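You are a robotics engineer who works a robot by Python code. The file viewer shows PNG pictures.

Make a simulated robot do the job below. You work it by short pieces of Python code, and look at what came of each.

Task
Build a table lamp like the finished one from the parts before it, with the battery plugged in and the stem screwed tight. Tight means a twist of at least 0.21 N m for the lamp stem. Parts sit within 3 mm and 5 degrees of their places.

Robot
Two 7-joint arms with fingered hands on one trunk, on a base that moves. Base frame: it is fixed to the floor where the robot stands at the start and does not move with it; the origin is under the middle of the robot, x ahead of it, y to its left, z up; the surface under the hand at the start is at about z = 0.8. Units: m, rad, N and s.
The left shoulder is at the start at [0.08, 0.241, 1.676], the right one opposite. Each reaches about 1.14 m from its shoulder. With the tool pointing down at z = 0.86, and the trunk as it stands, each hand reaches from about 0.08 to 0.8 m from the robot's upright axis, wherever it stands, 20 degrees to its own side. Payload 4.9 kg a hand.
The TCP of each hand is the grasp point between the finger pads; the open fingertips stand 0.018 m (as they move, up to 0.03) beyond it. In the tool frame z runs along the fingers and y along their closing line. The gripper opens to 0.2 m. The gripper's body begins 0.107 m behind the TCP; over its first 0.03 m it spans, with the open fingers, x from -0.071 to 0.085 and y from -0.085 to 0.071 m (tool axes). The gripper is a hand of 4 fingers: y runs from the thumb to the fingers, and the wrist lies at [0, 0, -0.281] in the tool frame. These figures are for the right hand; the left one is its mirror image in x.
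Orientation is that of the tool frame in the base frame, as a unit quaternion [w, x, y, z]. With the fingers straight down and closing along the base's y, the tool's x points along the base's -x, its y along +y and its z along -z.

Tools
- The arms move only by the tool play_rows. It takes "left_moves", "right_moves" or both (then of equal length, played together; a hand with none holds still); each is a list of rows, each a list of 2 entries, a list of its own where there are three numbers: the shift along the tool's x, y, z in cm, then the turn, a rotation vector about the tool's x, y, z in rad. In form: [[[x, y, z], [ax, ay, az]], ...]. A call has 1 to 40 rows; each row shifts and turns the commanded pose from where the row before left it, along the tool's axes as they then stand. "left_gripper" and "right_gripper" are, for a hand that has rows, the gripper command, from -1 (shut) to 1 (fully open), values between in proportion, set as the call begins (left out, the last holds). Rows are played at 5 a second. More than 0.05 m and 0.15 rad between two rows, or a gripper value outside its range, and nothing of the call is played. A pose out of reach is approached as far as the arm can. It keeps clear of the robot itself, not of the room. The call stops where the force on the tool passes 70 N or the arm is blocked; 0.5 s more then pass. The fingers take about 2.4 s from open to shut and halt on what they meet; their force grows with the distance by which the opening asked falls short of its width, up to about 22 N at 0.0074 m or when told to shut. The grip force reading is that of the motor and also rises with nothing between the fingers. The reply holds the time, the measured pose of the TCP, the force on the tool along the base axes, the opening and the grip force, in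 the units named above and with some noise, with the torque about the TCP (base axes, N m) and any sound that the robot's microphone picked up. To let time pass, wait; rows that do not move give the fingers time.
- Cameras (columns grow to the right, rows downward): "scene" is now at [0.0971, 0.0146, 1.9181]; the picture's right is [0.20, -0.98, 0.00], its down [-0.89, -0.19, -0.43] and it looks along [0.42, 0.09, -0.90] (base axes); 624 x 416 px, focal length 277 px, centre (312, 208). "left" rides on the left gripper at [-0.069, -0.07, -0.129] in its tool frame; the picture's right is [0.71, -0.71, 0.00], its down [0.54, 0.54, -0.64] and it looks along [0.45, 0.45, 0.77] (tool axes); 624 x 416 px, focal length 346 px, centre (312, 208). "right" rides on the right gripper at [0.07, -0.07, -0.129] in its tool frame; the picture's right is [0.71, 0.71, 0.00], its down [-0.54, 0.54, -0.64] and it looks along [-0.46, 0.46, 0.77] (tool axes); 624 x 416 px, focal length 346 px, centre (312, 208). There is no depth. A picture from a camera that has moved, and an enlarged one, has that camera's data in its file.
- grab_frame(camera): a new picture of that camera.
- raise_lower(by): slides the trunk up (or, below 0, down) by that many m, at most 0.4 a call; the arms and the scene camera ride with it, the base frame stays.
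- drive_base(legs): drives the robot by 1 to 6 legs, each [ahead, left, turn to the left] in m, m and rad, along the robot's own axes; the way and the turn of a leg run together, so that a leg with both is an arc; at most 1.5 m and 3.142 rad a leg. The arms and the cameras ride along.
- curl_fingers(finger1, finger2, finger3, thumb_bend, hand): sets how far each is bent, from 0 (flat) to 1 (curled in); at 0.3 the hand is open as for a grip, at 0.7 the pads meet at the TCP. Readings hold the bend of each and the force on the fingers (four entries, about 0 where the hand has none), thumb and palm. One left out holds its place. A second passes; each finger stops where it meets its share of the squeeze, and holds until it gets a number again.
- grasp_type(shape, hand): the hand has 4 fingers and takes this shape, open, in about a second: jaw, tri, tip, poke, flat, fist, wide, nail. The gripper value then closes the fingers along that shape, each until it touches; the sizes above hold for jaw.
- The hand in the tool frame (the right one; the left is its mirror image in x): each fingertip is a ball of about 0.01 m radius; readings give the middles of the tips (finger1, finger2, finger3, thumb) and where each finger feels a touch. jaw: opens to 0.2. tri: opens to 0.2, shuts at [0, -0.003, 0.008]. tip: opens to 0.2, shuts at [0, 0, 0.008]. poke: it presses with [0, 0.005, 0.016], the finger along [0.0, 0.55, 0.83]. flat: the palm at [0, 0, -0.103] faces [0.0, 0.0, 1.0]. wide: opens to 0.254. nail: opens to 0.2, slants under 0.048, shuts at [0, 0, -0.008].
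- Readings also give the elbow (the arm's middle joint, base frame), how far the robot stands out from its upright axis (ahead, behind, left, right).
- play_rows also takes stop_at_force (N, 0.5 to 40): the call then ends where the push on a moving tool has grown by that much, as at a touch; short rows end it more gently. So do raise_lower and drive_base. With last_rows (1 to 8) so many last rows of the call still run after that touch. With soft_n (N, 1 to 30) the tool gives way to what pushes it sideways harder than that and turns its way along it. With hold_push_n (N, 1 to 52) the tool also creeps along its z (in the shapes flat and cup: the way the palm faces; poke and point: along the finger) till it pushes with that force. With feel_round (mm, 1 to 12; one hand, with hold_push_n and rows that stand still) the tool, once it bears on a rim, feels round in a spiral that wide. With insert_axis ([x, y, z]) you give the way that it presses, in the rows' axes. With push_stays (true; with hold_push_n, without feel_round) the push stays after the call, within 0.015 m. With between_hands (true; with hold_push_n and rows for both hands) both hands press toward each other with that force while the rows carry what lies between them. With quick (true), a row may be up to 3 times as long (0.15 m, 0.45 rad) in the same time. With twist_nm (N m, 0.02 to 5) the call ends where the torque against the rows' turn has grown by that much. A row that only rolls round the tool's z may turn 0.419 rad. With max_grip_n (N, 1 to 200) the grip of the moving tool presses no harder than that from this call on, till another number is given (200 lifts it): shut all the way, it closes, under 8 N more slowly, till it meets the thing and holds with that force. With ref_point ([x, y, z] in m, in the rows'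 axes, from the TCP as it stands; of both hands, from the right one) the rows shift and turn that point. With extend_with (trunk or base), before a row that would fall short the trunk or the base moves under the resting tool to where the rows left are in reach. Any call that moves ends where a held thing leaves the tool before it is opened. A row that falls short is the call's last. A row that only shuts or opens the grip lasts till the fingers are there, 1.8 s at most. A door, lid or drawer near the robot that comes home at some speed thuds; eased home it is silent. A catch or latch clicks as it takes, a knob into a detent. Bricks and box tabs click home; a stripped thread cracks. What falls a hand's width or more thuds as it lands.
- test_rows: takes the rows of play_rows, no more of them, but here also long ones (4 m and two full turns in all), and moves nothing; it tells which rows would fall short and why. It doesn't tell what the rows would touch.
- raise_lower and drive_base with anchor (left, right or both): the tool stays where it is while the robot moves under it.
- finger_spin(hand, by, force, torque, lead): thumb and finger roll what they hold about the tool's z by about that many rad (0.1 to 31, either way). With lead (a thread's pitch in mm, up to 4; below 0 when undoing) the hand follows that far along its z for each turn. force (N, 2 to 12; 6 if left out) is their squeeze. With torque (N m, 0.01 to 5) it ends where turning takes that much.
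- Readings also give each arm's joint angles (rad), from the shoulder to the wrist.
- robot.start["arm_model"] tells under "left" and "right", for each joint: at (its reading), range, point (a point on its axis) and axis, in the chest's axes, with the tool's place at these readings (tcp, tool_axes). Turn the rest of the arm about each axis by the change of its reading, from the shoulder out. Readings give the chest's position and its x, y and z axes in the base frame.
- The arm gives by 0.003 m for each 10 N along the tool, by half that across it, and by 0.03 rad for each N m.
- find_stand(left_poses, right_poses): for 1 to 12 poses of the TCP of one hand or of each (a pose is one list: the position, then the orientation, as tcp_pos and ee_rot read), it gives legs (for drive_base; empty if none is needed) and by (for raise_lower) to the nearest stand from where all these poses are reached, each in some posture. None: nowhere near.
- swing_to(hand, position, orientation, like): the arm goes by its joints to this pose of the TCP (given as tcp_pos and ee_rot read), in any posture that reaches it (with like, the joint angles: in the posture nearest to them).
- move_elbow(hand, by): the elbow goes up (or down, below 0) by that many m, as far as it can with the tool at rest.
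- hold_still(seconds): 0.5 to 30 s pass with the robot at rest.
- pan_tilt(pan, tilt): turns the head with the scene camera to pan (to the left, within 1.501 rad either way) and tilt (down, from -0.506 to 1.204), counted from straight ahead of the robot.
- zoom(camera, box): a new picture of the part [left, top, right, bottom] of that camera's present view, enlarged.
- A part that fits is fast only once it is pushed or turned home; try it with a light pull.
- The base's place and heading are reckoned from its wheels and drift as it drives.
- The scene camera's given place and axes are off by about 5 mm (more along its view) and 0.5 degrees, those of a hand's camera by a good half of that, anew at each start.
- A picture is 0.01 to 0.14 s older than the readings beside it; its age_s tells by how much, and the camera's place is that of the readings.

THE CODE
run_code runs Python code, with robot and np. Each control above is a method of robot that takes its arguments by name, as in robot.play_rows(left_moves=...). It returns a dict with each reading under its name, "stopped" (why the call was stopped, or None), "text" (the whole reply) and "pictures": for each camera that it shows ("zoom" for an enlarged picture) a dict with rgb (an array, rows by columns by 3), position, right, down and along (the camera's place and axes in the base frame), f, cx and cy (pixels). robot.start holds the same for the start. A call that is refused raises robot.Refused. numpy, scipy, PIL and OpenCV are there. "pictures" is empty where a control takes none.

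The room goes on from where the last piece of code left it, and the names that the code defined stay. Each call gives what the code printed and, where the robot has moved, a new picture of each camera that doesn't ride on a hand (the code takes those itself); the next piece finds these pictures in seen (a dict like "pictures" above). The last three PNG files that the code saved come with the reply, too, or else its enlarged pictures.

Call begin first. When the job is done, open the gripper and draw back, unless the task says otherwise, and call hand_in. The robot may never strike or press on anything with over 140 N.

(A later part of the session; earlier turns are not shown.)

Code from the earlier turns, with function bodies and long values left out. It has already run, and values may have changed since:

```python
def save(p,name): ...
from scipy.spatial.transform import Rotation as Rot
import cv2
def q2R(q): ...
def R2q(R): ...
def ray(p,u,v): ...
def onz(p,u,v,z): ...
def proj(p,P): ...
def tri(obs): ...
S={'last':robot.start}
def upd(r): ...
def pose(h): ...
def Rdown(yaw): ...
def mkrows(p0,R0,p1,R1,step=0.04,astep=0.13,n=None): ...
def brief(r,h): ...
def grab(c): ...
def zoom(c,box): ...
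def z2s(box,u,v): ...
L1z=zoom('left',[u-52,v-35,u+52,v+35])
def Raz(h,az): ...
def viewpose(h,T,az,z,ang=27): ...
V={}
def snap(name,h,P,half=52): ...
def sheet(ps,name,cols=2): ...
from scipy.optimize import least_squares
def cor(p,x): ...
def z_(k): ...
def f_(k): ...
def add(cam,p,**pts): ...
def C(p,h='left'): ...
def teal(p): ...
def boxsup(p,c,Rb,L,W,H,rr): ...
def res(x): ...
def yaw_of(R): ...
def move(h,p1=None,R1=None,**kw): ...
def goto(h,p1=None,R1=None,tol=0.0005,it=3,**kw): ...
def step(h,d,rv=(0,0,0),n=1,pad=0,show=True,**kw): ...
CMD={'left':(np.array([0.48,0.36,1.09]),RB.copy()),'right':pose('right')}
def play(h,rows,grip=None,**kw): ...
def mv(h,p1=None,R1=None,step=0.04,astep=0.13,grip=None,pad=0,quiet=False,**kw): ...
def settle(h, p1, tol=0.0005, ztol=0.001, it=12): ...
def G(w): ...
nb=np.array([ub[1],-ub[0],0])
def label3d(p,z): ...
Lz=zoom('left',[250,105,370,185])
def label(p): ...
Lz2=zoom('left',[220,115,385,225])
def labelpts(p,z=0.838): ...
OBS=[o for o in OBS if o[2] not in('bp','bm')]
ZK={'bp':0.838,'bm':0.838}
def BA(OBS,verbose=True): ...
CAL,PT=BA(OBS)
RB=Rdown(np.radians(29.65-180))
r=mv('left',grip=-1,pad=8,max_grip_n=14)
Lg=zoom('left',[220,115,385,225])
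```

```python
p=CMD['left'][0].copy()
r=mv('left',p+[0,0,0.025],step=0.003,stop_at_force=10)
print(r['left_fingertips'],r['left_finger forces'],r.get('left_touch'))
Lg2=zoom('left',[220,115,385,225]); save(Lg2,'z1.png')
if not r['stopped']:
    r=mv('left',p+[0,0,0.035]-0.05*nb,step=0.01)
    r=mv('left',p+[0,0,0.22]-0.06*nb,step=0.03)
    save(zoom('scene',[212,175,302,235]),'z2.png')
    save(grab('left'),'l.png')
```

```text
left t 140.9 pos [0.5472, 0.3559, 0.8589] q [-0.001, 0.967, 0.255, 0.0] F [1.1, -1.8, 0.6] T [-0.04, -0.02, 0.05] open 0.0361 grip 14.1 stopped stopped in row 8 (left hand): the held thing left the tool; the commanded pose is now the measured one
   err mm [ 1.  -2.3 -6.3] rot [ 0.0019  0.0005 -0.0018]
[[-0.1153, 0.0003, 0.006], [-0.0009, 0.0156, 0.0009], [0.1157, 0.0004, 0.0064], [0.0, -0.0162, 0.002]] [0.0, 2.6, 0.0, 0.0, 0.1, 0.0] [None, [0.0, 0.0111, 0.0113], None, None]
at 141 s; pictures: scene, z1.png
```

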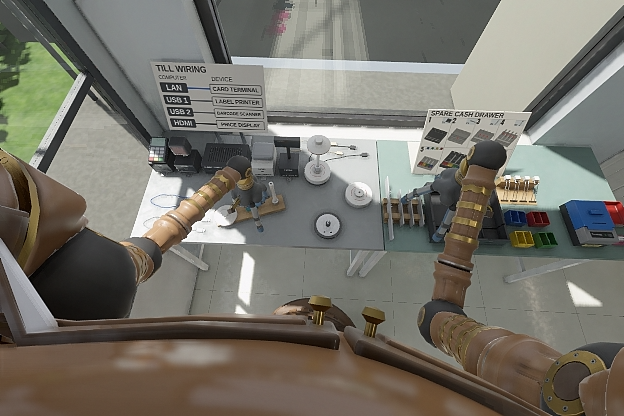

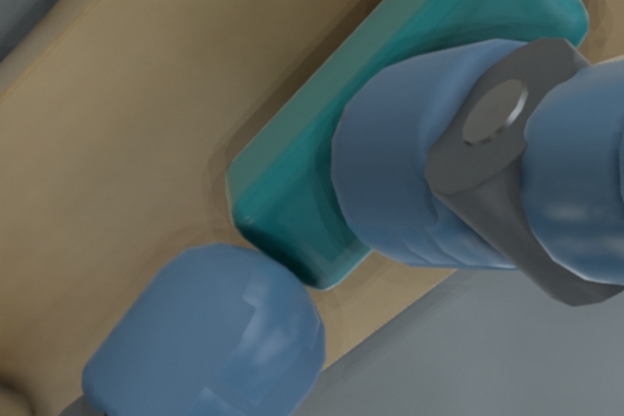

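```python
print(r['text'])
r=upd(robot.hold_still(seconds=0.5)); print(r['text'][:900])
save(grab('left'),'l.png'); save(zoom('scene',[235,180,289,216]),'z2.png')
```

```text
time_s: 140.9
left_tcp_pos: [0.5472, 0.3559, 0.8589]
left_ee_rot: [-0.001, 0.967, 0.255, 0.0]
left_contact_force: [1.1, -1.8, 0.6]
left_ft_torque: [-0.04, -0.02, 0.05]
left_opening: 0.0361
left_gripper_force: 14.1
left_shape: tip
left_bend: [0.26, 0.71, 0.26, 0.64]
left_finger forces: [0.0, 2.6, 0.0, 0.0, 0.1, 0.0]
left_fingertips: [[-0.1153, 0.0003, 0.006], [-0.0009, 0.0156, 0.0009], [0.1157, 0.0004, 0.0064], [0.0, -0.0162, 0.002]]
left_touch: [-, [0.0, 0.0111, 0.0113], -, -]
left_joint angles: [-1.784, -0.527, 1.368, 1.375, 0.534, -1.297, -0.766]
left_elbow: [0.1681, 0.4461, 1.2848]
right_tcp_pos: [0.5818, -0.322, 1.081]
right_ee_rot: [-0.002, -0.001, 1.0, 0.0]
right_contact_force: [0.6, 0.4, 0.6]
right_ft_torque: [0.01, 0.02, 0.0]
right_opening: 0.2
right_gripper_force: 0.0
right_shape: jaw
right_bend: [0.3, 0.3, 0.3, 0.3]
right_finger forces: [0.0, 0.0, 0.1, 0.0, 0.0, 0.0]
right_fingertips: [[0.1085, -0.0011, 0.0077], [-0.0008, 0.1095, 0.0074], [-0.1089, -0.0004, 0.0084], [0.0001, -0.1096, 0.0083]]
right_joint angles: [0.459, 0.159, -0.332, 1.82, 0.056, -1.97, -1.682]
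right_elbow: [0.187, -0.2764, 1.241]
left joints allow a turn about the tool's z of: [2.269, -4.014]
trunk travel left (down, up): [-0.694, 0.146]
robot x, y, heading: [0.0014, -0.001, 0.003]
stands out: [0.701, 0.3, 0.532, 0.443]
chest position: [0.0054, 0.0006, 1.6766]
chest axes: [[1.0, -0.0001, -0.0033], [0.0001, 1.0, -0.0004], [0.0033, 0.0004, 1.0]]
head pan, tilt: [0.206, 1.126]
stopped in row 8 (left hand): the held thing left the tool; the commanded pose is now the measured one
time_s: 141.7
left_tcp_pos: [0.547, 0.3561, 0.859]
left_ee_rot: [-0.001, 0.967, 0.255, 0.0]
left_contact_force: [1.2, -1.4, 1.2]
left_mean force: [1.35, -1.93, 1.06]
left_ft_torque: [-0.02, -0.02, 0.01]
left_opening: 0.0337
left_gripper_force: 14.5
left_shape: tip
left_bend: [0.26, 0.71, 0.26, 0.64]
left_finger forces: [0.1, 2.6, 0.0, 0.0, 0.1, 0.0]
left_fingertips: [[-0.1153, 0.0003, 0.006], [-0.0001, 0.0136, 0.0001], [0.1157, 0.0004, 0.0064], [-0.0005, -0.0162, 0.0018]]
left_touch: [-, [0.0002, 0.0091, 0.0101], -, -]
left_joint angles: [-1.782, -0.527, 1.367, 1.375, 0.534, -1.297, -0.766]
left_elbow: [0.167, 0.444, 1.2874]
right_tcp_pos: [0.5818, -0.322, 1.081]
right_ee_rot: [-0.002, -0.001, 1.0, 0.0]
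right_contact_force: [-0.1, -0.7, -0.6]
right_mean force: [0.25, -0.2, -0.13]
right_ft_torque: [-0.03, 0.01, 0.03]
right_opening: 0.2
right_gripper_force: 0.0
right_shape: jaw
right_bend:
at 142 s; pictures: scene, l.png, z2.png
```

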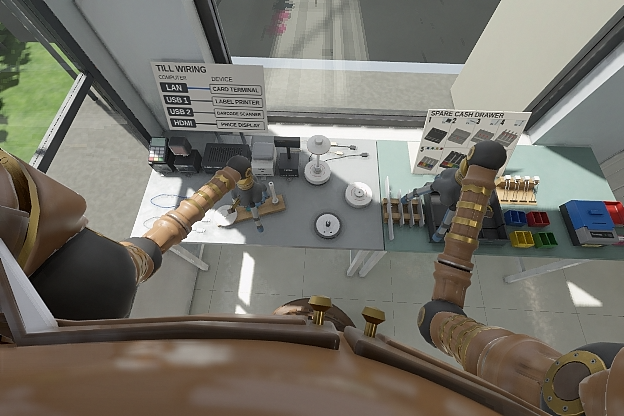

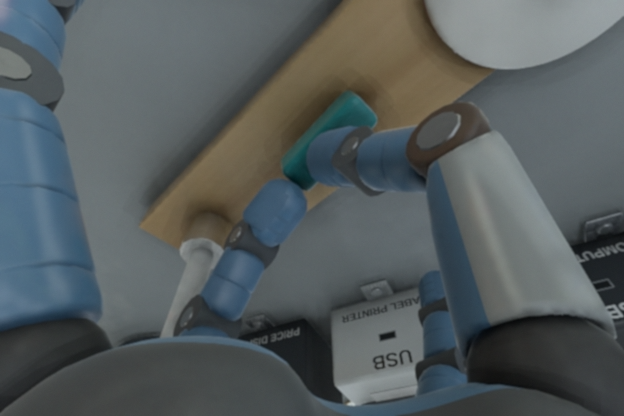

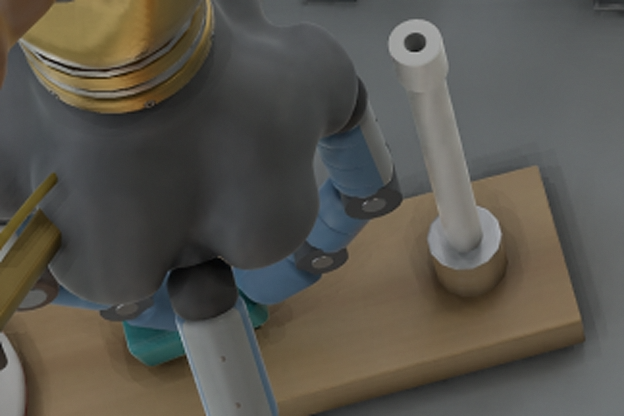

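```python
p=CMD['left'][0].copy()
r=mv('left',p+[0,0,0.012],step=0.002,grip=G(0.04))
print(r['left_fingertips'],r['left_finger forces'],r.get('left_touch'))
r=mv('left',p+[0,0,0.03],step=0.005,grip=G(0.06),pad=2)
save(grab('left'),'l.png'); Lq=zoom('left',[220,70,385,180]); save(Lq,'z1.png'); print([l for l in r['text'].split('\n') if 'sound' in l or 'heard' in l])
```

```text
left t 143.3 pos [0.5461, 0.3574, 0.8699] q [-0.001, 0.967, 0.255, 0.0] F [0.1, -0.1, -0.7] T [0.0, 0.01, 0.01] open 0.0405 grip 0.1 stopped None
   err mm [-1.1  1.5 -1. ] rot [0. 0. 0.]
[[-0.1463, -0.0007, -0.0131], [0.0003, 0.0289, 0.0079], [0.1461, 0.0004, -0.0132], [-0.0007, -0.0305, 0.0086]] [0.0, 0.1, 0.0, 0.1, 0.0, 0.0] None
left t 144.6 pos [0.5488, 0.3586, 0.8866] q [-0.001, 0.967, 0.255, 0.0] F [-0.8, 0.2, 0.1] T [0.05, -0.01, 0.01] open 0.0611 grip 0.1 stopped None
   err mm [ 1.6  2.7 -2.3] rot [0. 0. 0.]
[]
at 145 s; pictures: scene, l.png, z1.png
```

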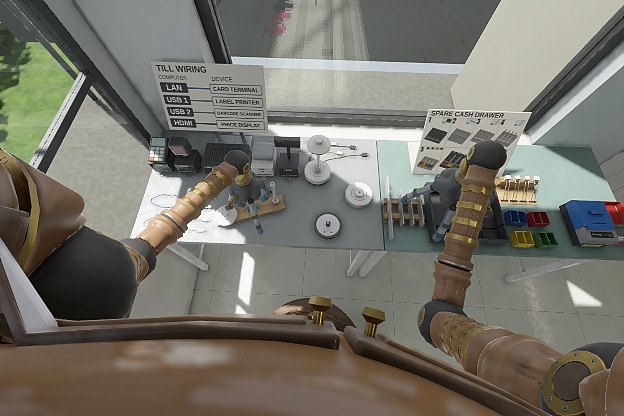

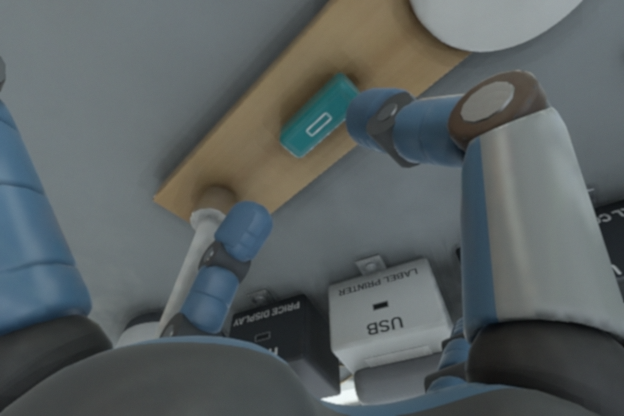

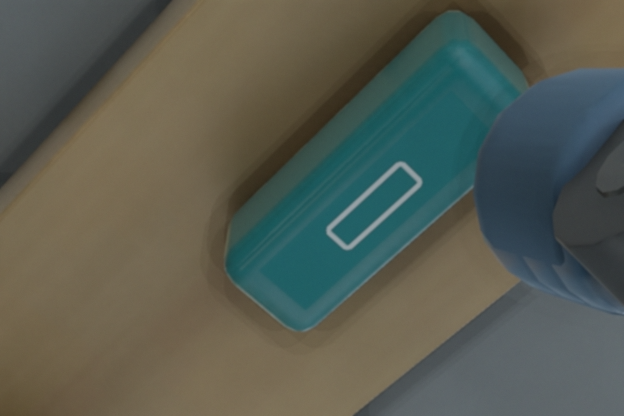

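```python
p=CMD['left'][0].copy()
r=mv('left',p+[0,0,0.01]-0.05*nb,step=0.01)
Lq2=snap('q2','left',[0.545,0.36,0.835],70)
r=mv('left',p+[0,0,0.17]-0.07*nb,step=0.03)
r=mv('left',grip=1,pad=6)
BT=np.array([0.544,0.362,0.83])
pp,R=viewpose('left',BT,29.6,0.93,ang=52); print(pp)
r=mv('left',[pp[0],pp[1],1.05],R)
r=mv('left',pp,R,stop_at_force=5)
Lq3=snap('q3','left',BT,60)
sheet([Lq2,Lq3,V['q3']['full'],zoom('scene',[235,190,280,220])],'a.png')
```

```text
left t 146.1 pos [0.5033, 0.3336, 0.8993] q [-0.001, 0.967, 0.255, 0.0] F [0.8, 0.7, -0.3] T [-0.01, 0.0, -0.03] open 0.0611 grip 0.0 stopped None
   err mm [-0.3  2.2  0.4] rot [0. 0. 0.]
left t 148.3 pos [0.486, 0.3223, 1.0593] q [-0.001, 0.967, 0.256, 0.001] F [0.5, -0.3, -0.1] T [0.01, 0.04, -0.01] open 0.0611 grip 0.0 stopped None
   err mm [-0.2  0.7  0.4] rot [ 0.0005 -0.0019  0.0019]
left t 151.4 pos [0.486, 0.3223, 1.0588] q [-0.001, 0.967, 0.255, 0.0] F [0.2, -0.3, 0.0] T [0.03, -0.02, -0.01] open 0.2001 grip 0.0 stopped None
   err mm [-0.2  0.7 -0.1] rot [0. 0. 0.]
[0.3752 0.2661 0.93  ]
left t 153.3 pos [0.3747, 0.2673, 1.0488] q [0.002, 0.794, 0.608, 0.004] F [0.2, 0.0, 0.8] T [-0.01, 0.01, -0.02] open 0.2001 grip 0.1 stopped None
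   err mm [-0.5  1.2 -1.2] rot [ 0.0017 -0.0088  0.005 ]
left t 158.5 pos [0.3753, 0.2659, 0.9302] q [0.001, 0.795, 0.606, 0.002] F [-0.5, -0.1, -0.6] T [0.02, -0.02, 0.04] open 0.2001 grip 0.0 stopped None
   err mm [ 0.1 -0.2  0.2] rot [ 0.0008 -0.0044  0.0006]
at 159 s; pictures: scene, a.png
```

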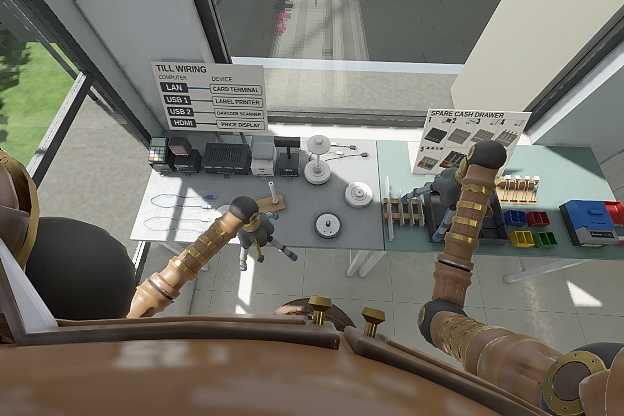

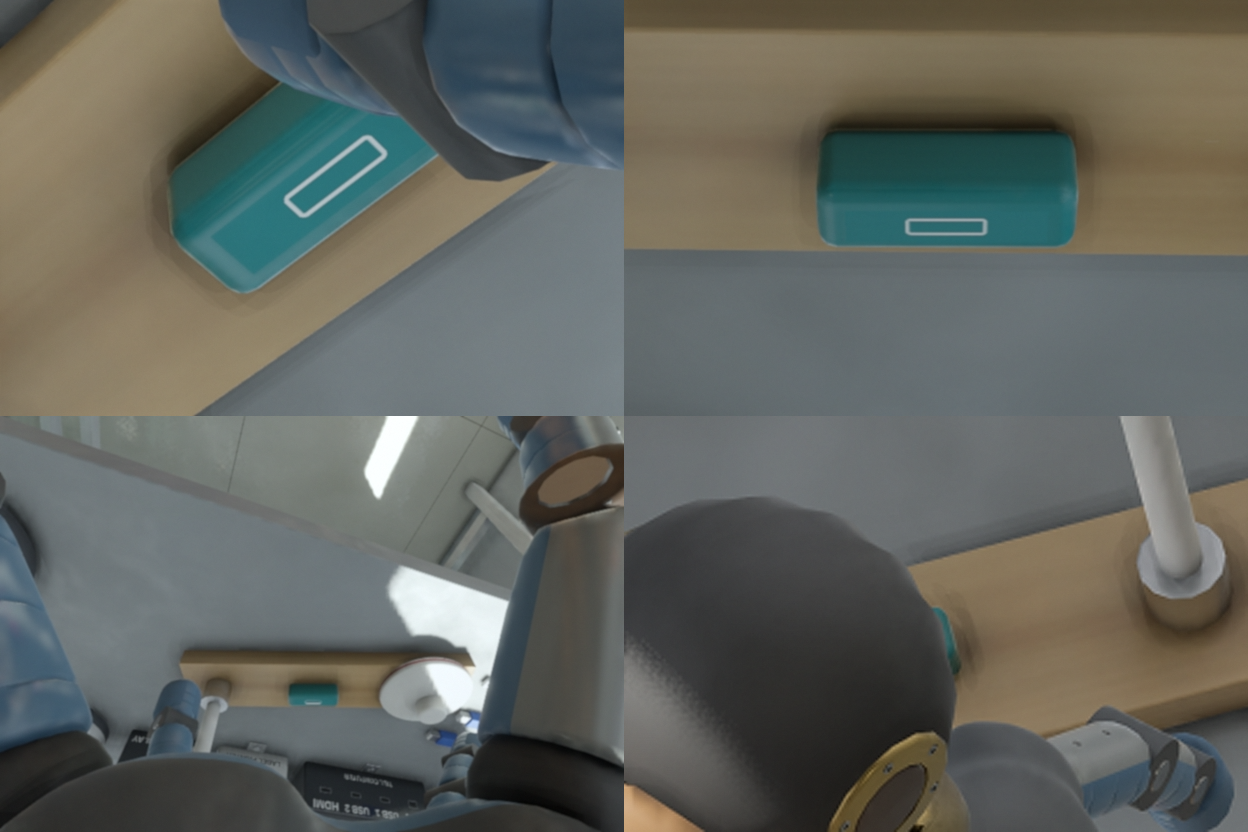

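```python
for p in [Lq,Lq2,Lq3]: print(label3d(p,0.838))
print(robot.start['text'][:50])
print(S['last']['left_joint angles'])
```

```text
(array([0.5405, 0.3668]), 0.0162589599609375, 0.005301722335815429, 120.42079162597656)
(array([0.5407, 0.3671]), 0.01624414978027344, 0.005305395126342773, 120.36685180664062)
(array([0.5396, 0.3675]), 0.016286822509765625, 0.005141372299194336, 120.75104331970215)
time_s: 0.0
left_tcp_pos: [0.4563, 0.3717, 1.081]

[-1.042, -0.555, 0.644, 1.958, 0.318, -1.497, 0.185]
at 159 s; pictures: none, as the robot has not moved
```

```python
BC=np.array([0.5405,0.3670,0.838]); A=120.4
ub=np.array([np.cos(np.radians(A)),np.sin(np.radians(A)),0]); nb=np.array([ub[1],-ub[0],0])
RB=Rdown(np.radians(A-90-180))
r=mv('left',[0.40,0.29,0.96],RB,grip=G(0.062),pad=4)
r=mv('left',BC-0.05*nb+[0,0,0.045],step=0.02,stop_at_force=4)
r=mv('left',BC+[0,0,0.028],step=0.008,stop_at_force=3)
Lz=zoom('left',[220,85,385,195]); print(label3d(Lz,0.838))
save(Lz,'z1.png'); save(zoom('scene',[225,160,305,213]),'z2.png')
```

```text
left t 161.4 pos [0.4006, 0.2885, 0.9589] q [-0.001, 0.965, 0.263, 0.002] F [-0.1, 0.3, 0.1] T [0.03, -0.02, -0.04] open 0.0657 grip 0.0 stopped None
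   err mm [ 0.6 -1.5 -1.1] rot [ 0.003  -0.0033  0.0016]
left t 167.2 pos [0.4982, 0.3401, 0.884] q [0.0, 0.965, 0.262, 0.001] F [0.2, -0.1, 0.2] T [0.02, 0.0, 0.0] open 0.0615 grip 0.1 stopped None
   err mm [ 0.8 -1.6  1. ] rot [ 0.0005 -0.0019 -0.0004]
left t 169.8 pos [0.5407, 0.3674, 0.8652] q [0.0, 0.965, 0.263, 0.001] F [1.5, 0.1, 0.4] T [-0.02, 0.01, 0.04] open 0.0615 grip 0.0 stopped None
   err mm [ 0.2  0.4 -0.8] rot [ 0.0005 -0.0019  0.0016]
(array([0.5401, 0.3658]), 0.016273257446289064, 0.005277985763549805, 120.36914825439453)
at 170 s; pictures: scene, z1.png, z2.png
```

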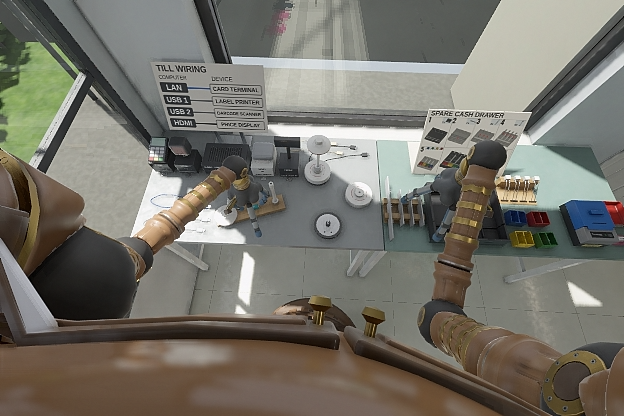

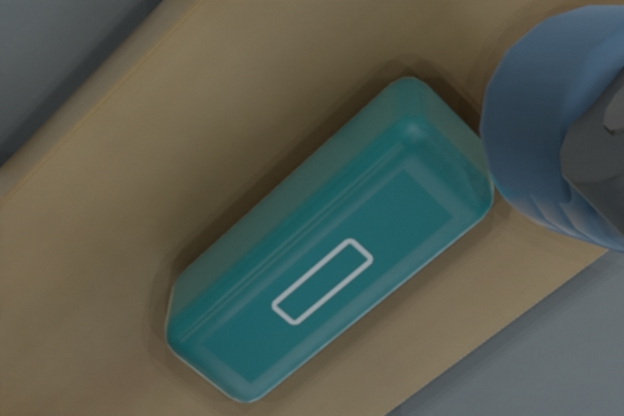

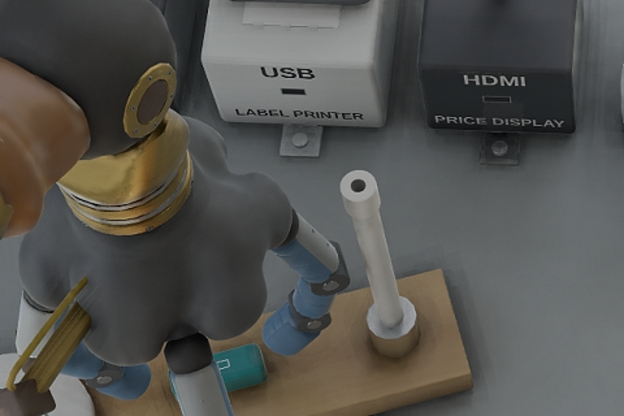

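```python
BC=np.array([0.5403,0.3666,0.838])
r=mv('left',BC+[0,0,0.006],step=0.004,stop_at_force=3)
settle('left',BC+[0,0,0.004],tol=0.0007,ztol=0.0015)
r=mv('left',CMD['left'][0]-[0,0,0.006],step=0.001,stop_at_force=2.5)
print(r['left_fingertips'],r['left_finger forces'],r.get('left_touch'))
def battrel(z=0.838,box=(220,105,385,215)):
    p=zoom('left',box); c,w,h,a=label3d(p,z); P,R=pose('left'); rel=R.T@(np.r_[c,z]-P)
    print('label',c,round(w,5),round(h,5),round(a,2),'in tool',rel*1000); return p
save(battrel(),'z1.png')
```

```text
left t 171.4 pos [0.5393, 0.3675, 0.8438] q [0.0, 0.965, 0.262, 0.001] F [-0.2, -0.5, 0.1] T [-0.03, -0.01, -0.02] open 0.0615 grip 0.0 stopped None
   err mm [-1.   0.9 -0.2] rot [ 0.0005 -0.0019 -0.0004]
settled in 3 err mm [ 0.1 -0.4  0.2] rot [ 0.001  -0.0039  0.0016] F [-0.8, 0.1, 0.6]
left t 174.7 pos [0.541, 0.3659, 0.8398] q [0.001, 0.965, 0.262, 0.001] F [-0.6, -0.2, 0.8] T [-0.02, 0.0, -0.01] open 0.062 grip 0.1 stopped stopped in row 5 (left hand): the force on the tool changed by as much as was asked; the commanded pose now lies on the row's line, as far along as the tool got
   err mm [-0.1  0.3  3.2] rot [-0.0014 -0.0025 -0.0004]
[[-0.1463, -0.0007, -0.0131], [0.0006, 0.0408, 0.0072], [0.1429, -0.0004, -0.0109], [0.0006, -0.0412, 0.0077]] [0.0, 0.5, 0.0, 0.1, 0.1, 0.0] [None, [-0.0005, 0.0386, 0.0202], None, None]
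label [0.5415 0.3662] 0.01644 0.00531 120.52 in tool [ 0.6129 -0.0267  1.8008]
at 175 s; pictures: scene, z1.png
```

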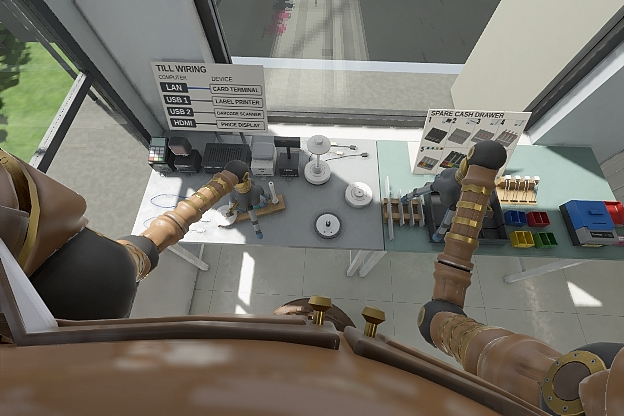

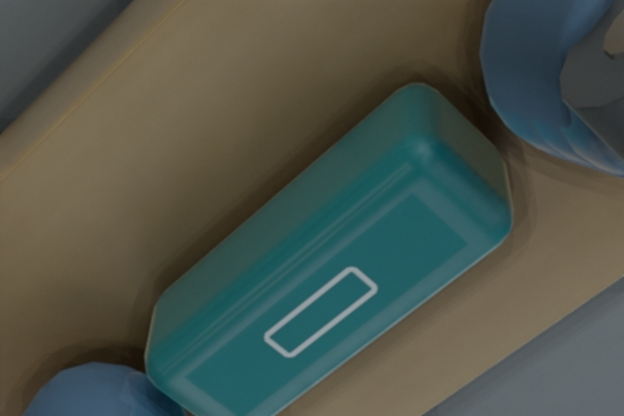

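```python
def fing(r,h='left'):
    print('   tips',r[h+'_fingertips'][1],r[h+'_fingertips'][3],'ff',r[h+'_finger forces'],'touch',r.get(h+'_touch'),[l for l in r['text'].split('\n') if 'sound' in l or 'heard' in l])
r=mv('left',grip=G(0.048),pad=8,max_grip_n=7); fing(r)
ims=[battrel(box=(220,120,385,230))]
z0=pose('left')[0][2]
for i in range(2):
    r=mv('left',CMD['left'][0]+[0,0,0.003],pad=2); fing(r)
    ims.append(battrel(0.838+pose('left')[0][2]-z0,box=(220,120,385,230)))
sheet(ims,'a.png')
```

```text
left t 177.2 pos [0.5412, 0.3657, 0.8394] q [0.001, 0.965, 0.263, 0.001] F [0.0, -1.5, -0.2] T [-0.03, -0.05, -0.02] open 0.0516 grip 7.0 stopped None
   err mm [ 0.2 -0.2 -0.4] rot [-0.      0.      0.0019]
   tips [-0.0004, 0.0323, 0.0074] [0.0002, -0.0337, 0.0077] ff [0.0, 5.2, 0.0, 0.0, 4.2, 0.0] touch [None, [-0.0005, 0.0265, 0.007], None, [-0.0004, -0.0257, 0.0072]] []
label [0.5416 0.3666] 0.01654 0.00531 120.75 in tool [ 0.7458 -0.5611  1.3997]
left t 177.9 pos [0.54, 0.367, 0.8414] q [0.001, 0.965, 0.263, 0.002] F [0.1, -1.2, -0.4] T [-0.03, 0.01, 0.03] open 0.0516 grip 6.7 stopped None
   err mm [-1.   1.1 -1.4] rot [ 0.0005 -0.0019  0.0019]
   tips [0.0004, 0.0338, 0.0073] [0.0002, -0.0337, 0.0077] ff [0.0, 5.5, 0.0, 0.1, 4.2, 0.1] touch [None, [0.0001, 0.0259, 0.0079], None, [-0.0001, -0.0261, 0.0069]] []
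label [0.5414 0.367 ] 0.01664 0.00536 120.76 in tool [1.2521 0.6927 1.4063]
left t 178.6 pos [0.5407, 0.3671, 0.8451] q [0.0, 0.965, 0.263, 0.001] F [-0.3, -0.6, 0.0] T [0.03, 0.03, -0.02] open 0.0509 grip 7.0 stopped None
   err mm [-0.3  1.2 -0.7] rot [0.0019 0.0005 0.0019]
   tips [0.0001, 0.0329, 0.0063] [0.0002, -0.0337, 0.0077] ff [0.0, 5.0, 0.0, 0.0, 5.0, 0.1] touch [None, [-0.0001, 0.0262, 0.0068], None, [-0.0004, -0.0259, 0.0065]] []
label [0.5405 0.3658] 0.0164 0.00529 120.55 in tool [-0.7994  1.0477  1.399 ]
at 179 s; pictures: scene, a.png
```

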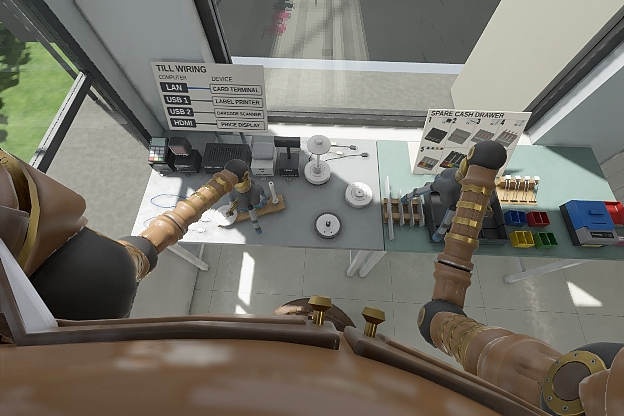

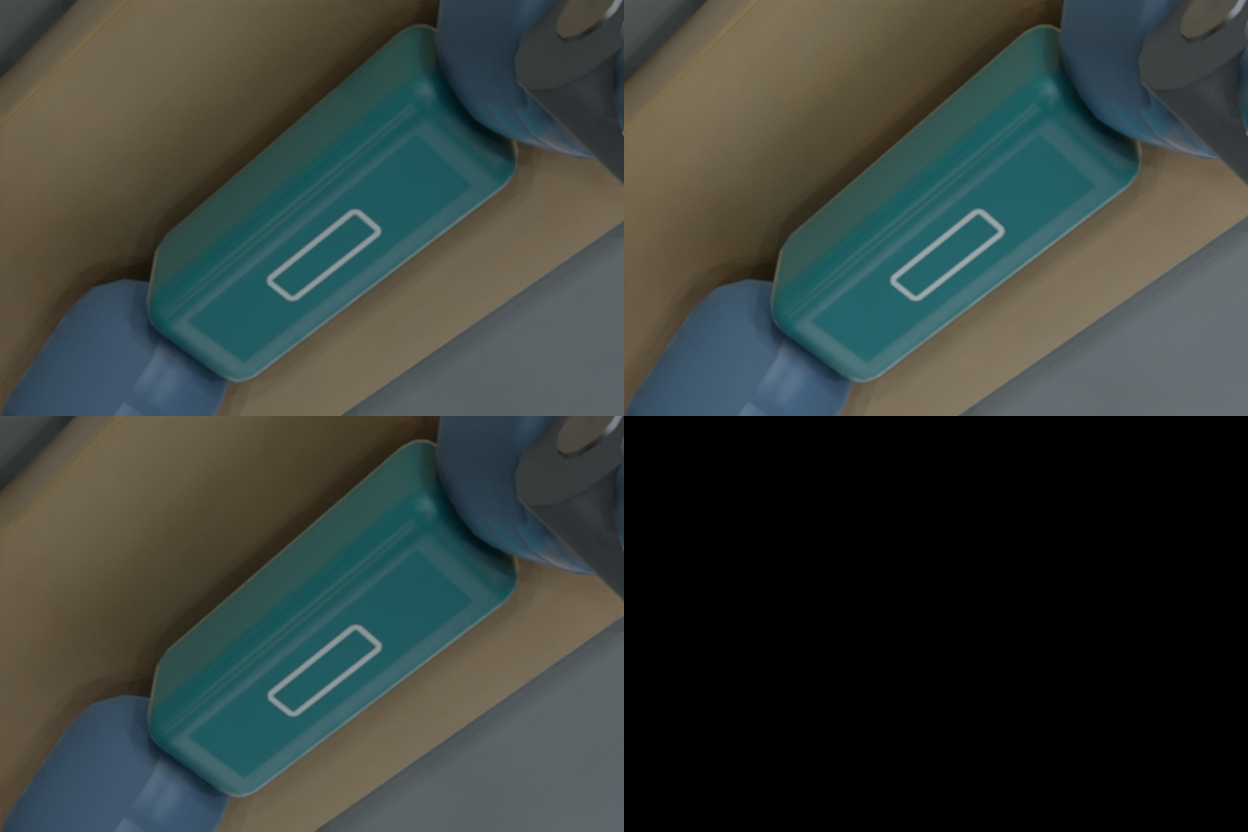

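```python
MOUNT={'left':np.array([-0.069,-0.07,-0.129]),'right':np.array([0.07,-0.07,-0.129])}
def camrel(p,h='left'):
    P,R=pose(h); return R.T@(np.array(p['position'])-P)*1000, R.T@np.array(p['along'])
ims=[]
for i in range(4):
    r=mv('left',CMD['left'][0]+[0,0,0.004],pad=2); fing(r)
    ims.append(battrel(0.838+pose('left')[0][2]-z0,box=(220,120,385,230))); print(camrel(ims[-1]))
    r=upd(robot.hold_still(seconds=0.5)); print('   later',r['left_tcp_pos'],camrel(grab('left')))
    if r['stopped']: break
sheet(ims,'a.png')
```

```text
left t 179.3 pos [0.541, 0.3661, 0.8501] q [0.0, 0.965, 0.263, 0.001] F [0.8, 0.4, 0.1] T [0.02, 0.0, 0.01] open 0.0509 grip 7.5 stopped None
   err mm [0.  0.2 0.3] rot [0.0019 0.0005 0.0019]
   tips [0.0001, 0.0329, 0.0063] [0.0002, -0.0337, 0.0077] ff [0.1, 5.1, 0.1, 0.1, 5.1, 0.0] touch [None, [0.0001, 0.0264, 0.0068], None, [0.0, -0.0257, 0.0073]] []
label [0.5387 0.3656] 0.01618 0.0052 120.7 in tool [-2.2268 -0.7194  1.3953]
(array([ -70.937 ,  -69.2331, -126.6735]), array([0.4548, 0.4531, 0.7667]))
   later [0.5411, 0.366, 0.8501] (array([ -70.937 ,  -69.2331, -126.6735]), array([0.4548, 0.4533, 0.7666]))
left t 180.5 pos [0.5405, 0.3652, 0.8543] q [0.0, 0.965, 0.263, 0.002] F [-0.4, 0.0, -0.9] T [-0.03, -0.01, -0.01] open 0.0509 grip 7.5 stopped None
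   err mm [-0.5 -0.7  0.5] rot [ 0.0025 -0.0014  0.0019]
   tips [0.0001, 0.0329, 0.0063] [0.0002, -0.0337, 0.0077] ff [0.1, 5.1, 0.0, 0.1, 5.1, 0.0] touch [None, [-0.0001, 0.0259, 0.0077], None, [-0.0006, -0.0263, 0.0069]] []
label [0.5389 0.3657] 0.01624 0.00523 120.54 in tool [-1.0995 -1.2446  1.3945]
(array([ -69.9101,  -70.0987, -127.1445]), array([0.4539, 0.4537, 0.7668]))
   later [0.5404, 0.3653, 0.8542] (array([ -70.0689,  -70.1147, -127.0723]), array([0.4551, 0.4539, 0.7661]))
left t 181.7 pos [0.5403, 0.3663, 0.8565] q [0.0, 0.965, 0.263, 0.001] F [-0.3, -0.2, -0.8] T [0.02, 0.0, 0.03] open 0.0509 grip 6.7 stopped None
   err mm [-0.7  0.4 -1.3] rot [0.0019 0.0005 0.0019]
   tips [0.0001, 0.0329, 0.0063] [0.0002, -0.0337, 0.0077] ff [0.1, 5.1, 0.0, 0.0, 5.1, 0.0] touch [None, [0.0002, 0.0253, 0.0074], None, [0.0002, -0.0259, 0.0068]] []
label [0.542  0.3645] 0.01659 0.00533 120.65 in tool [0.5312 2.4581 1.4023]
(array([ -69.8924,  -68.0396, -129.6709]), array([0.4551, 0.4548, 0.7655]))
   later [0.5404, 0.3663, 0.8565] (array([ -69.8924,  -68.0396, -129.6709]), array([0.4551, 0.4547, 0.7656]))
left t 182.9 pos [0.5407, 0.3664, 0.8606] q [0.0, 0.965, 0.263, 0.001] F [0.3, 0.3, -0.6] T [-0.02, 0.0, -0.03] open 0.0509 grip 7.0 stopped None
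   err mm [-0.3  0.5 -1.2] rot [0.0019 0.0005 0.0019]
   tips [0.0001, 0.0329, 0.0063] [0.0002, -0.0337, 0.0077] ff [0.1, 5.0, 0.0, 0.0, 5.1, 0.0] touch [None, [0.0006, 0.026, 0.007], None, [0.0002, -0.0259, 0.0064]] []
label [0.5427 0.3658] 0.01658 0.00534 120.57 in tool [1.3594 1.5388 1.4034]
(array([ -69.2126,  -68.7998, -129.67  ]), array([0.456 , 0.4538, 0.7655]))
   later [0.5408, 0.3664, 0.8605] (array([ -69.2126,  -68.7998, -129.67  ]), array([0.4559, 0.4539, 0.7656]))
at 183 s; pictures: scene, a.png
```

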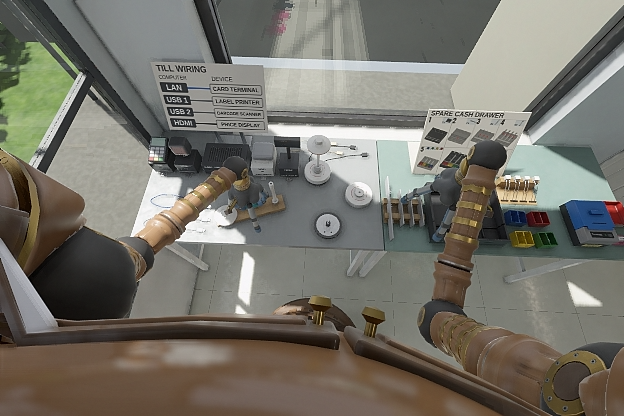

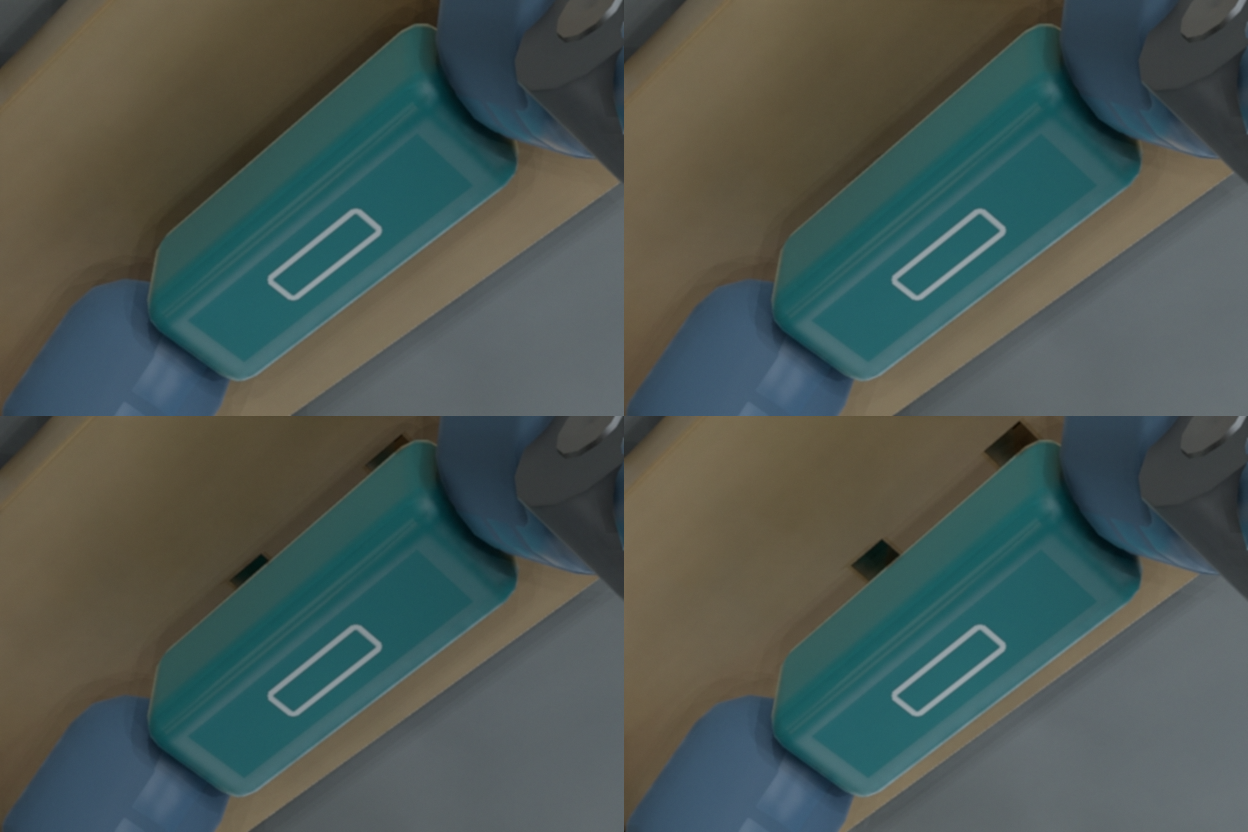

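```python
def play(h,rows,grip=None,**kw):
    a={h+'_moves':rows}
    if grip is not None: a[h+'_gripper']=float(grip)
    r=upd(robot.play_rows(**a,**kw))
    p,R=CMD[h]; pa=p.copy(); Ra=R.copy()
    for s,w in rows:
        p=p+R@np.array(s)/100; R=R@Rot.from_rotvec(w).as_matrix()
    CMD[h]=(p,R)
    if r['stopped'] and "row's line" in r['stopped'] and np.linalg.norm(p-pa)>1e-6 and np.allclose(R,Ra,atol=1e-4) and not any(k in kw for k in('hold_push_n','soft_n')):
        u=(p-pa)/np.linalg.norm(p-pa); CMD[h]=(pa+u*((pose(h)[0]-pa)@u),R)
    elif r['stopped'] or any(k in kw for k in('hold_push_n','soft_n','ref_point')): CMD[h]=pose(h)
    return r
REF=[]
BOXR=(220,70,385,180)
for i in range(4):
    if i: r=mv('left',CMD['left'][0]+[0,0,0.004],pad=2)
    p=zoom('left',BOXR); REF.append(dict(p=p,cmd=CMD['left'][0].copy(),tcp=pose('left')[0])); print(p['position'],CMD['left'][0])
sheet([x['p'] for x in REF],'a.png')
```

```text
[0.446  0.3905 0.99  ] [0.541  0.3659 0.8618]
left t 184.2 pos [0.5403, 0.3663, 0.866] q [0.0, 0.965, 0.262, 0.001] F [0.2, 0.1, -0.9] T [-0.01, 0.05, 0.01] open 0.0509 grip 7.3 stopped None
   err mm [-0.7  0.4  0.2] rot [0.0019 0.0005 0.    ]
[0.446  0.3898 0.9936] [0.541  0.3659 0.8658]
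left t 184.9 pos [0.5399, 0.3673, 0.869] q [0.0, 0.965, 0.263, 0.002] F [0.9, -0.1, -1.0] T [-0.03, 0.02, -0.02] open 0.0509 grip 7.3 stopped None
   err mm [-1.1  1.4 -0.8] rot [ 0.0025 -0.0014  0.0019]
[0.444  0.3915 0.9967] [0.541  0.3659 0.8698]
left t 185.6 pos [0.5416, 0.3662, 0.8731] q [0.0, 0.965, 0.263, 0.002] F [-0.4, 0.5, -0.8] T [0.0, 0.05, 0.02] open 0.0512 grip 6.9 stopped None
   err mm [ 0.6  0.3 -0.7] rot [ 0.0025 -0.0014  0.0019]
[0.4434 0.3909 1.0006] [0.541  0.3659 0.8738]
at 186 s; pictures: scene, a.png
```

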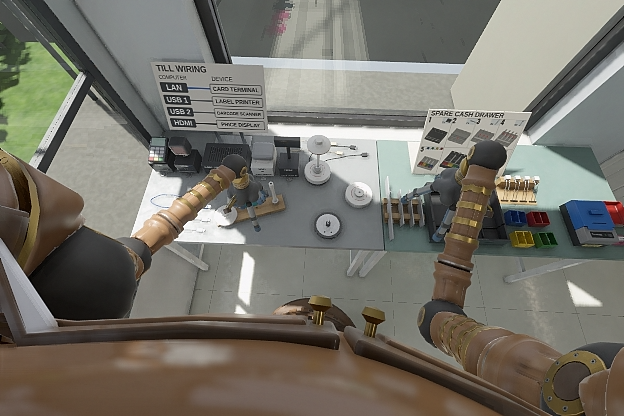

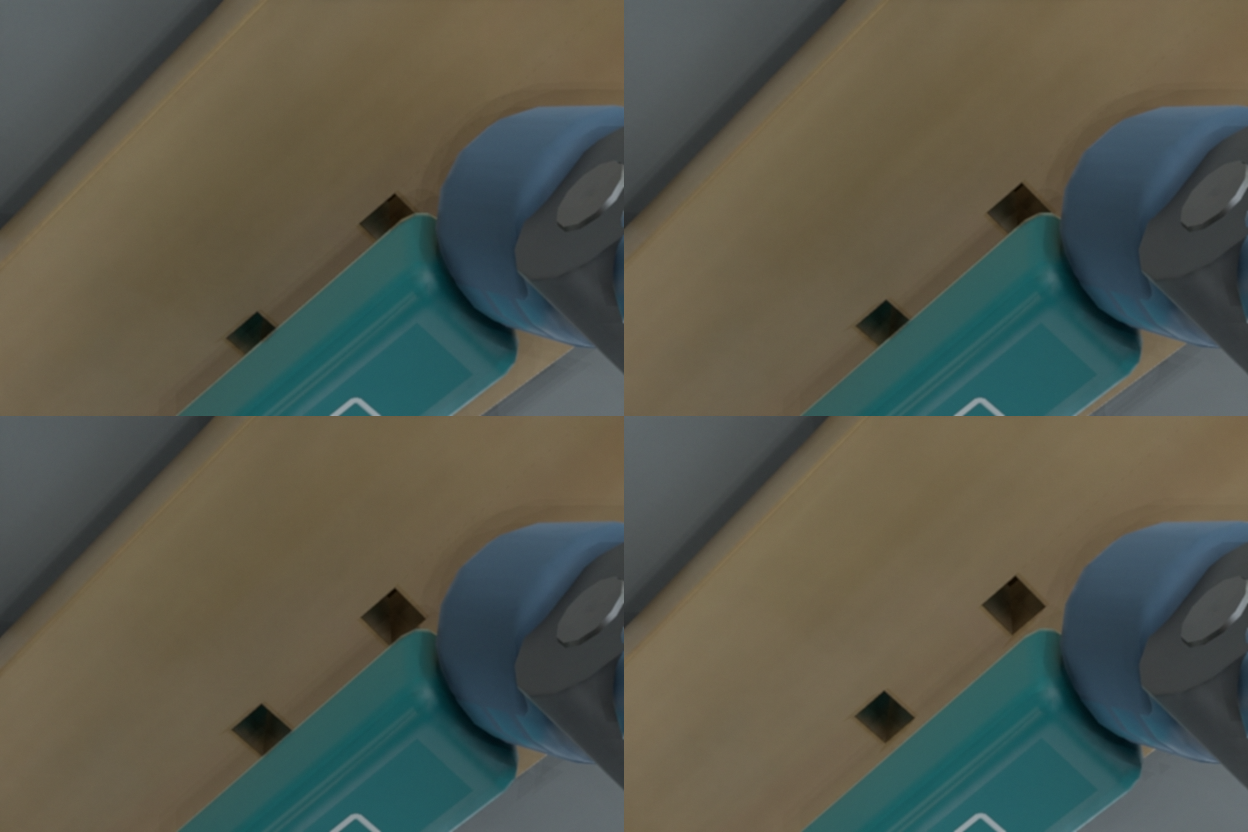

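```python
p=CMD['left'][0].copy()
r=mv('left',p+[0,0,0.015]-0.06*nb,step=0.01); fing(r)
r=mv('left',[0.47,0.30,1.04],step=0.02); fing(r)
SM=(PT['sp']+PT['sm'])/2; d=PT['sp']-PT['sm']; AS=np.degrees(np.arctan2(d[1],d[0])); print(SM,AS)
RS=Rdown(np.radians(AS-90-180))
r=mv('left',[SM[0],SM[1],1.04],RS,step=0.025); fing(r)
r=mv('left',[SM[0],SM[1],0.93],RS,step=0.02); fing(r); print(r['left_joint angles'],r['left_elbow'])
def lookpose(h,T,az,el,dist):
    # camera looks at T along azimuth az, el degrees below the horizontal, from dist
    R0=Raz(h,az); a=np.radians(az); ax=np.array([np.sin(a),-np.cos(a),0])
    R=Rot.from_rotvec(ax*np.radians(50-el)).as_matrix()@R0
    al=R@np.array([-0.455 if h=='right' else 0.455,0.455,0.766])
    return np.array(T)-al*dist-R@MOUNT[h],R
pp,R=lookpose('right',[SM[0],SM[1],0.91],65,12,0.42); print(pp,R[:,2])
print(robot.test_rows(right_moves=mkrows(*CMD['right'],pp,R))['text'])
save(grab('left'),'l.png')
```

```text
left t 187.4 pos [0.489, 0.3352, 0.8893] q [-0.001, 0.965, 0.264, 0.003] F [-0.9, 0.0, -0.1] T [-0.01, -0.01, -0.01] open 0.0512 grip 6.9 stopped None
   err mm [-0.2 -0.3  0.5] rot [ 0.0049 -0.0028  0.0039]
   tips [0.0001, 0.0329, 0.0063] [0.0002, -0.0337, 0.0077] ff [0.1, 5.3, 0.0, 0.0, 5.3, 0.1] touch [None, [0.0001, 0.0245, 0.0071], None, [0.0004, -0.027, 0.0068]] []
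left t 189.5 pos [0.4701, 0.2997, 1.0399] q [0.0, 0.965, 0.264, 0.002] F [-0.9, 0.0, -0.1] T [0.03, -0.02, -0.01] open 0.0512 grip 6.7 stopped None
   err mm [ 0.1 -0.3 -0.1] rot [ 0.0024 -0.0014  0.0039]
   tips [0.0001, 0.0329, 0.0063] [0.0002, -0.0337, 0.0077] ff [0.1, 5.3, 0.0, 0.1, 5.3, 0.1] touch [None, [-0.0001, 0.0255, 0.0067], None, [-0.0007, -0.0269, 0.0075]] []
[0.5077 0.0273 0.8143] 100.46139911825271
left t 193.0 pos [0.5072, 0.0259, 1.0409] q [0.001, 0.996, 0.09, 0.001] F [-0.2, 0.1, 0.5] T [0.02, 0.03, 0.04] open 0.0511 grip 6.7 stopped None
   err mm [-0.5 -1.4  0.9] rot [-0.0018 -0.0022 -0.0024]
   tips [0.0001, 0.0329, 0.0063] [0.0002, -0.0337, 0.0077] ff [0.1, 5.2, 0.0, 0.1, 5.3, 0.0] touch [None, [0.0001, 0.0255, 0.007], None, [-0.0006, -0.027, 0.0077]] []
left t 194.6 pos [0.5076, 0.0275, 0.9295] q [-0.002, 0.996, 0.09, 0.0] F [-0.3, 0.2, -1.1] T [-0.01, -0.02, 0.0] open 0.0511 grip 7.4 stopped None
   err mm [-0.1  0.2 -0.5] rot [ 0.004   0.0004 -0.0024]
   tips [0.0001, 0.0329, 0.0063] [0.0002, -0.0337, 0.0077] ff [0.0, 5.3, 0.1, 0.0, 5.4, 0.0] touch [None, [-0.0003, 0.0254, 0.0075], None, [0.0002, -0.0267, 0.0069]] []
[-1.58, 0.108, 1.218, 1.581, -0.105, -1.618, -1.031] [0.1179, 0.1781, 1.2351]
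[ 0.4005 -0.2025  0.9564] [ 0.2602  0.558  -0.788 ]
every row is in reach
right fingertips at the last pose, as now bent (base frame): [[0.307, -0.221, 0.903], [0.358, -0.111, 0.998], [0.498, -0.176, 0.998], [0.447, -0.287, 0.902]]
at 195 s; pictures: scene, l.png
```

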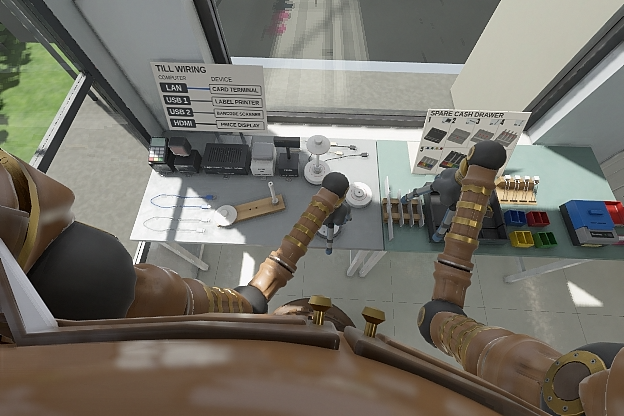

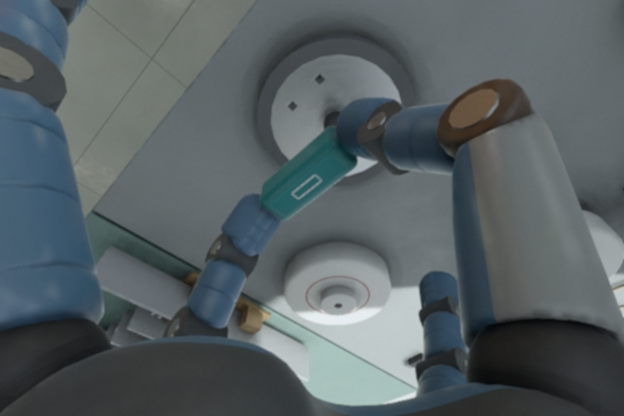

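```python
r=mv('right',[0.41,-0.25,1.06],R)
r=mv('right',pp,R,step=0.02); print(r['right_joint angles'],r['right_elbow'])
p=grab('right'); u,v=proj(p,[SM[0],SM[1],0.915]); z=zoom('right',[u-52,v-35,u+52,v+35]); save(p,'r.png'); save(z,'z1.png'); Rpin=z
```

```text
right t 198.9 pos [0.4056, -0.2519, 1.0602] q [0.186, -0.161, 0.932, 0.267] F [-0.7, 0.5, 0.9] T [-0.03, -0.02, -0.01] open 0.2 grip 0.1 stopped None
   err mm [-4.4 -1.9  0.2] rot [ 0.0011  0.0035 -0.0057]
right t 201.1 pos [0.3997, -0.2039, 0.9567] q [0.186, -0.161, 0.932, 0.267] F [-0.1, -0.2, -0.4] T [0.04, -0.02, 0.01] open 0.2 grip 0.1 stopped None
   err mm [-0.8 -1.4  0.3] rot [ 0.0011  0.0035 -0.0057]
[-0.154, -0.449, 0.354, 1.906, 0.81, -1.344, -2.203] [-0.0771, -0.277, 1.2557]
at 201 s; pictures: scene, r.png, z1.png
```

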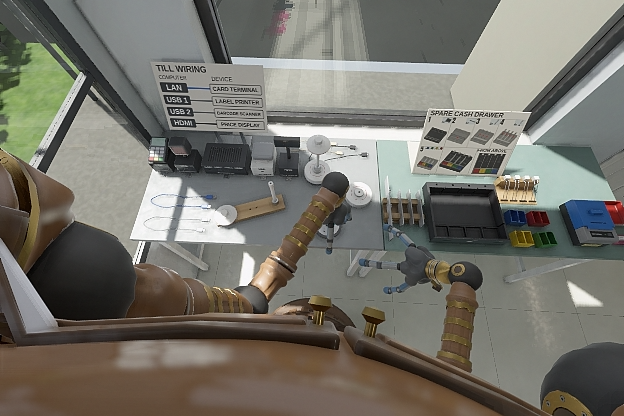

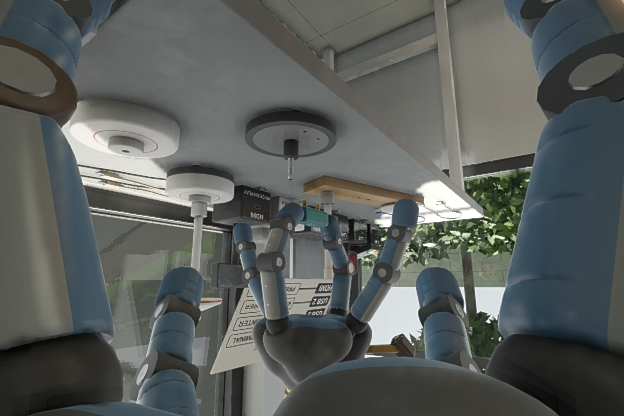

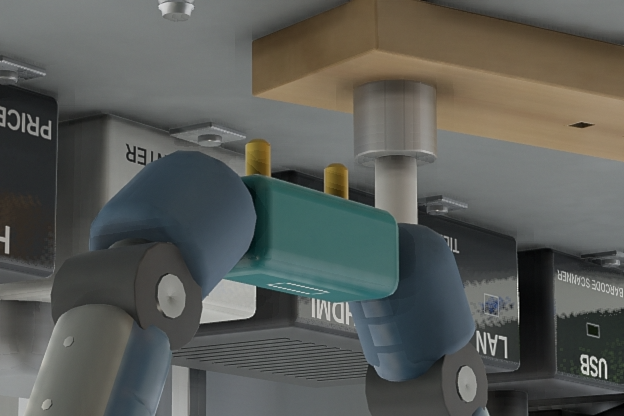

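```python
r=mv('left',[SM[0],SM[1],0.8685],RS,step=0.01,pad=2); fing(r)
p1=zoom('left',BOXR)
def rot180(p): return np.ascontiguousarray(p['rgb'][::-1,::-1])
pr=grab('right'); u,v=proj(pr,[SM[0]+0.01,SM[1],0.835]); z=zoom('right',[u-52,v-35,u+52,v+35])
sheet([REF[3]['p'],p1,rot180(z)],'a.png')
```

```text
left t 203.0 pos [0.5072, 0.028, 0.8685] q [-0.002, 0.996, 0.09, 0.0] F [0.1, 0.2, -1.4] T [-0.01, -0.04, -0.01] open 0.0511 grip 6.7 stopped None
   err mm [-0.5  0.7  0. ] rot [ 0.004   0.0004 -0.0024]
   tips [0.0001, 0.0329, 0.0063] [0.0002, -0.0337, 0.0077] ff [0.0, 5.3, 0.0, 0.1, 5.3, 0.0] touch [None, [0.0007, 0.0248, 0.0073], None, [0.0, -0.027, 0.0064]] []
at 203 s; pictures: scene, a.png
```

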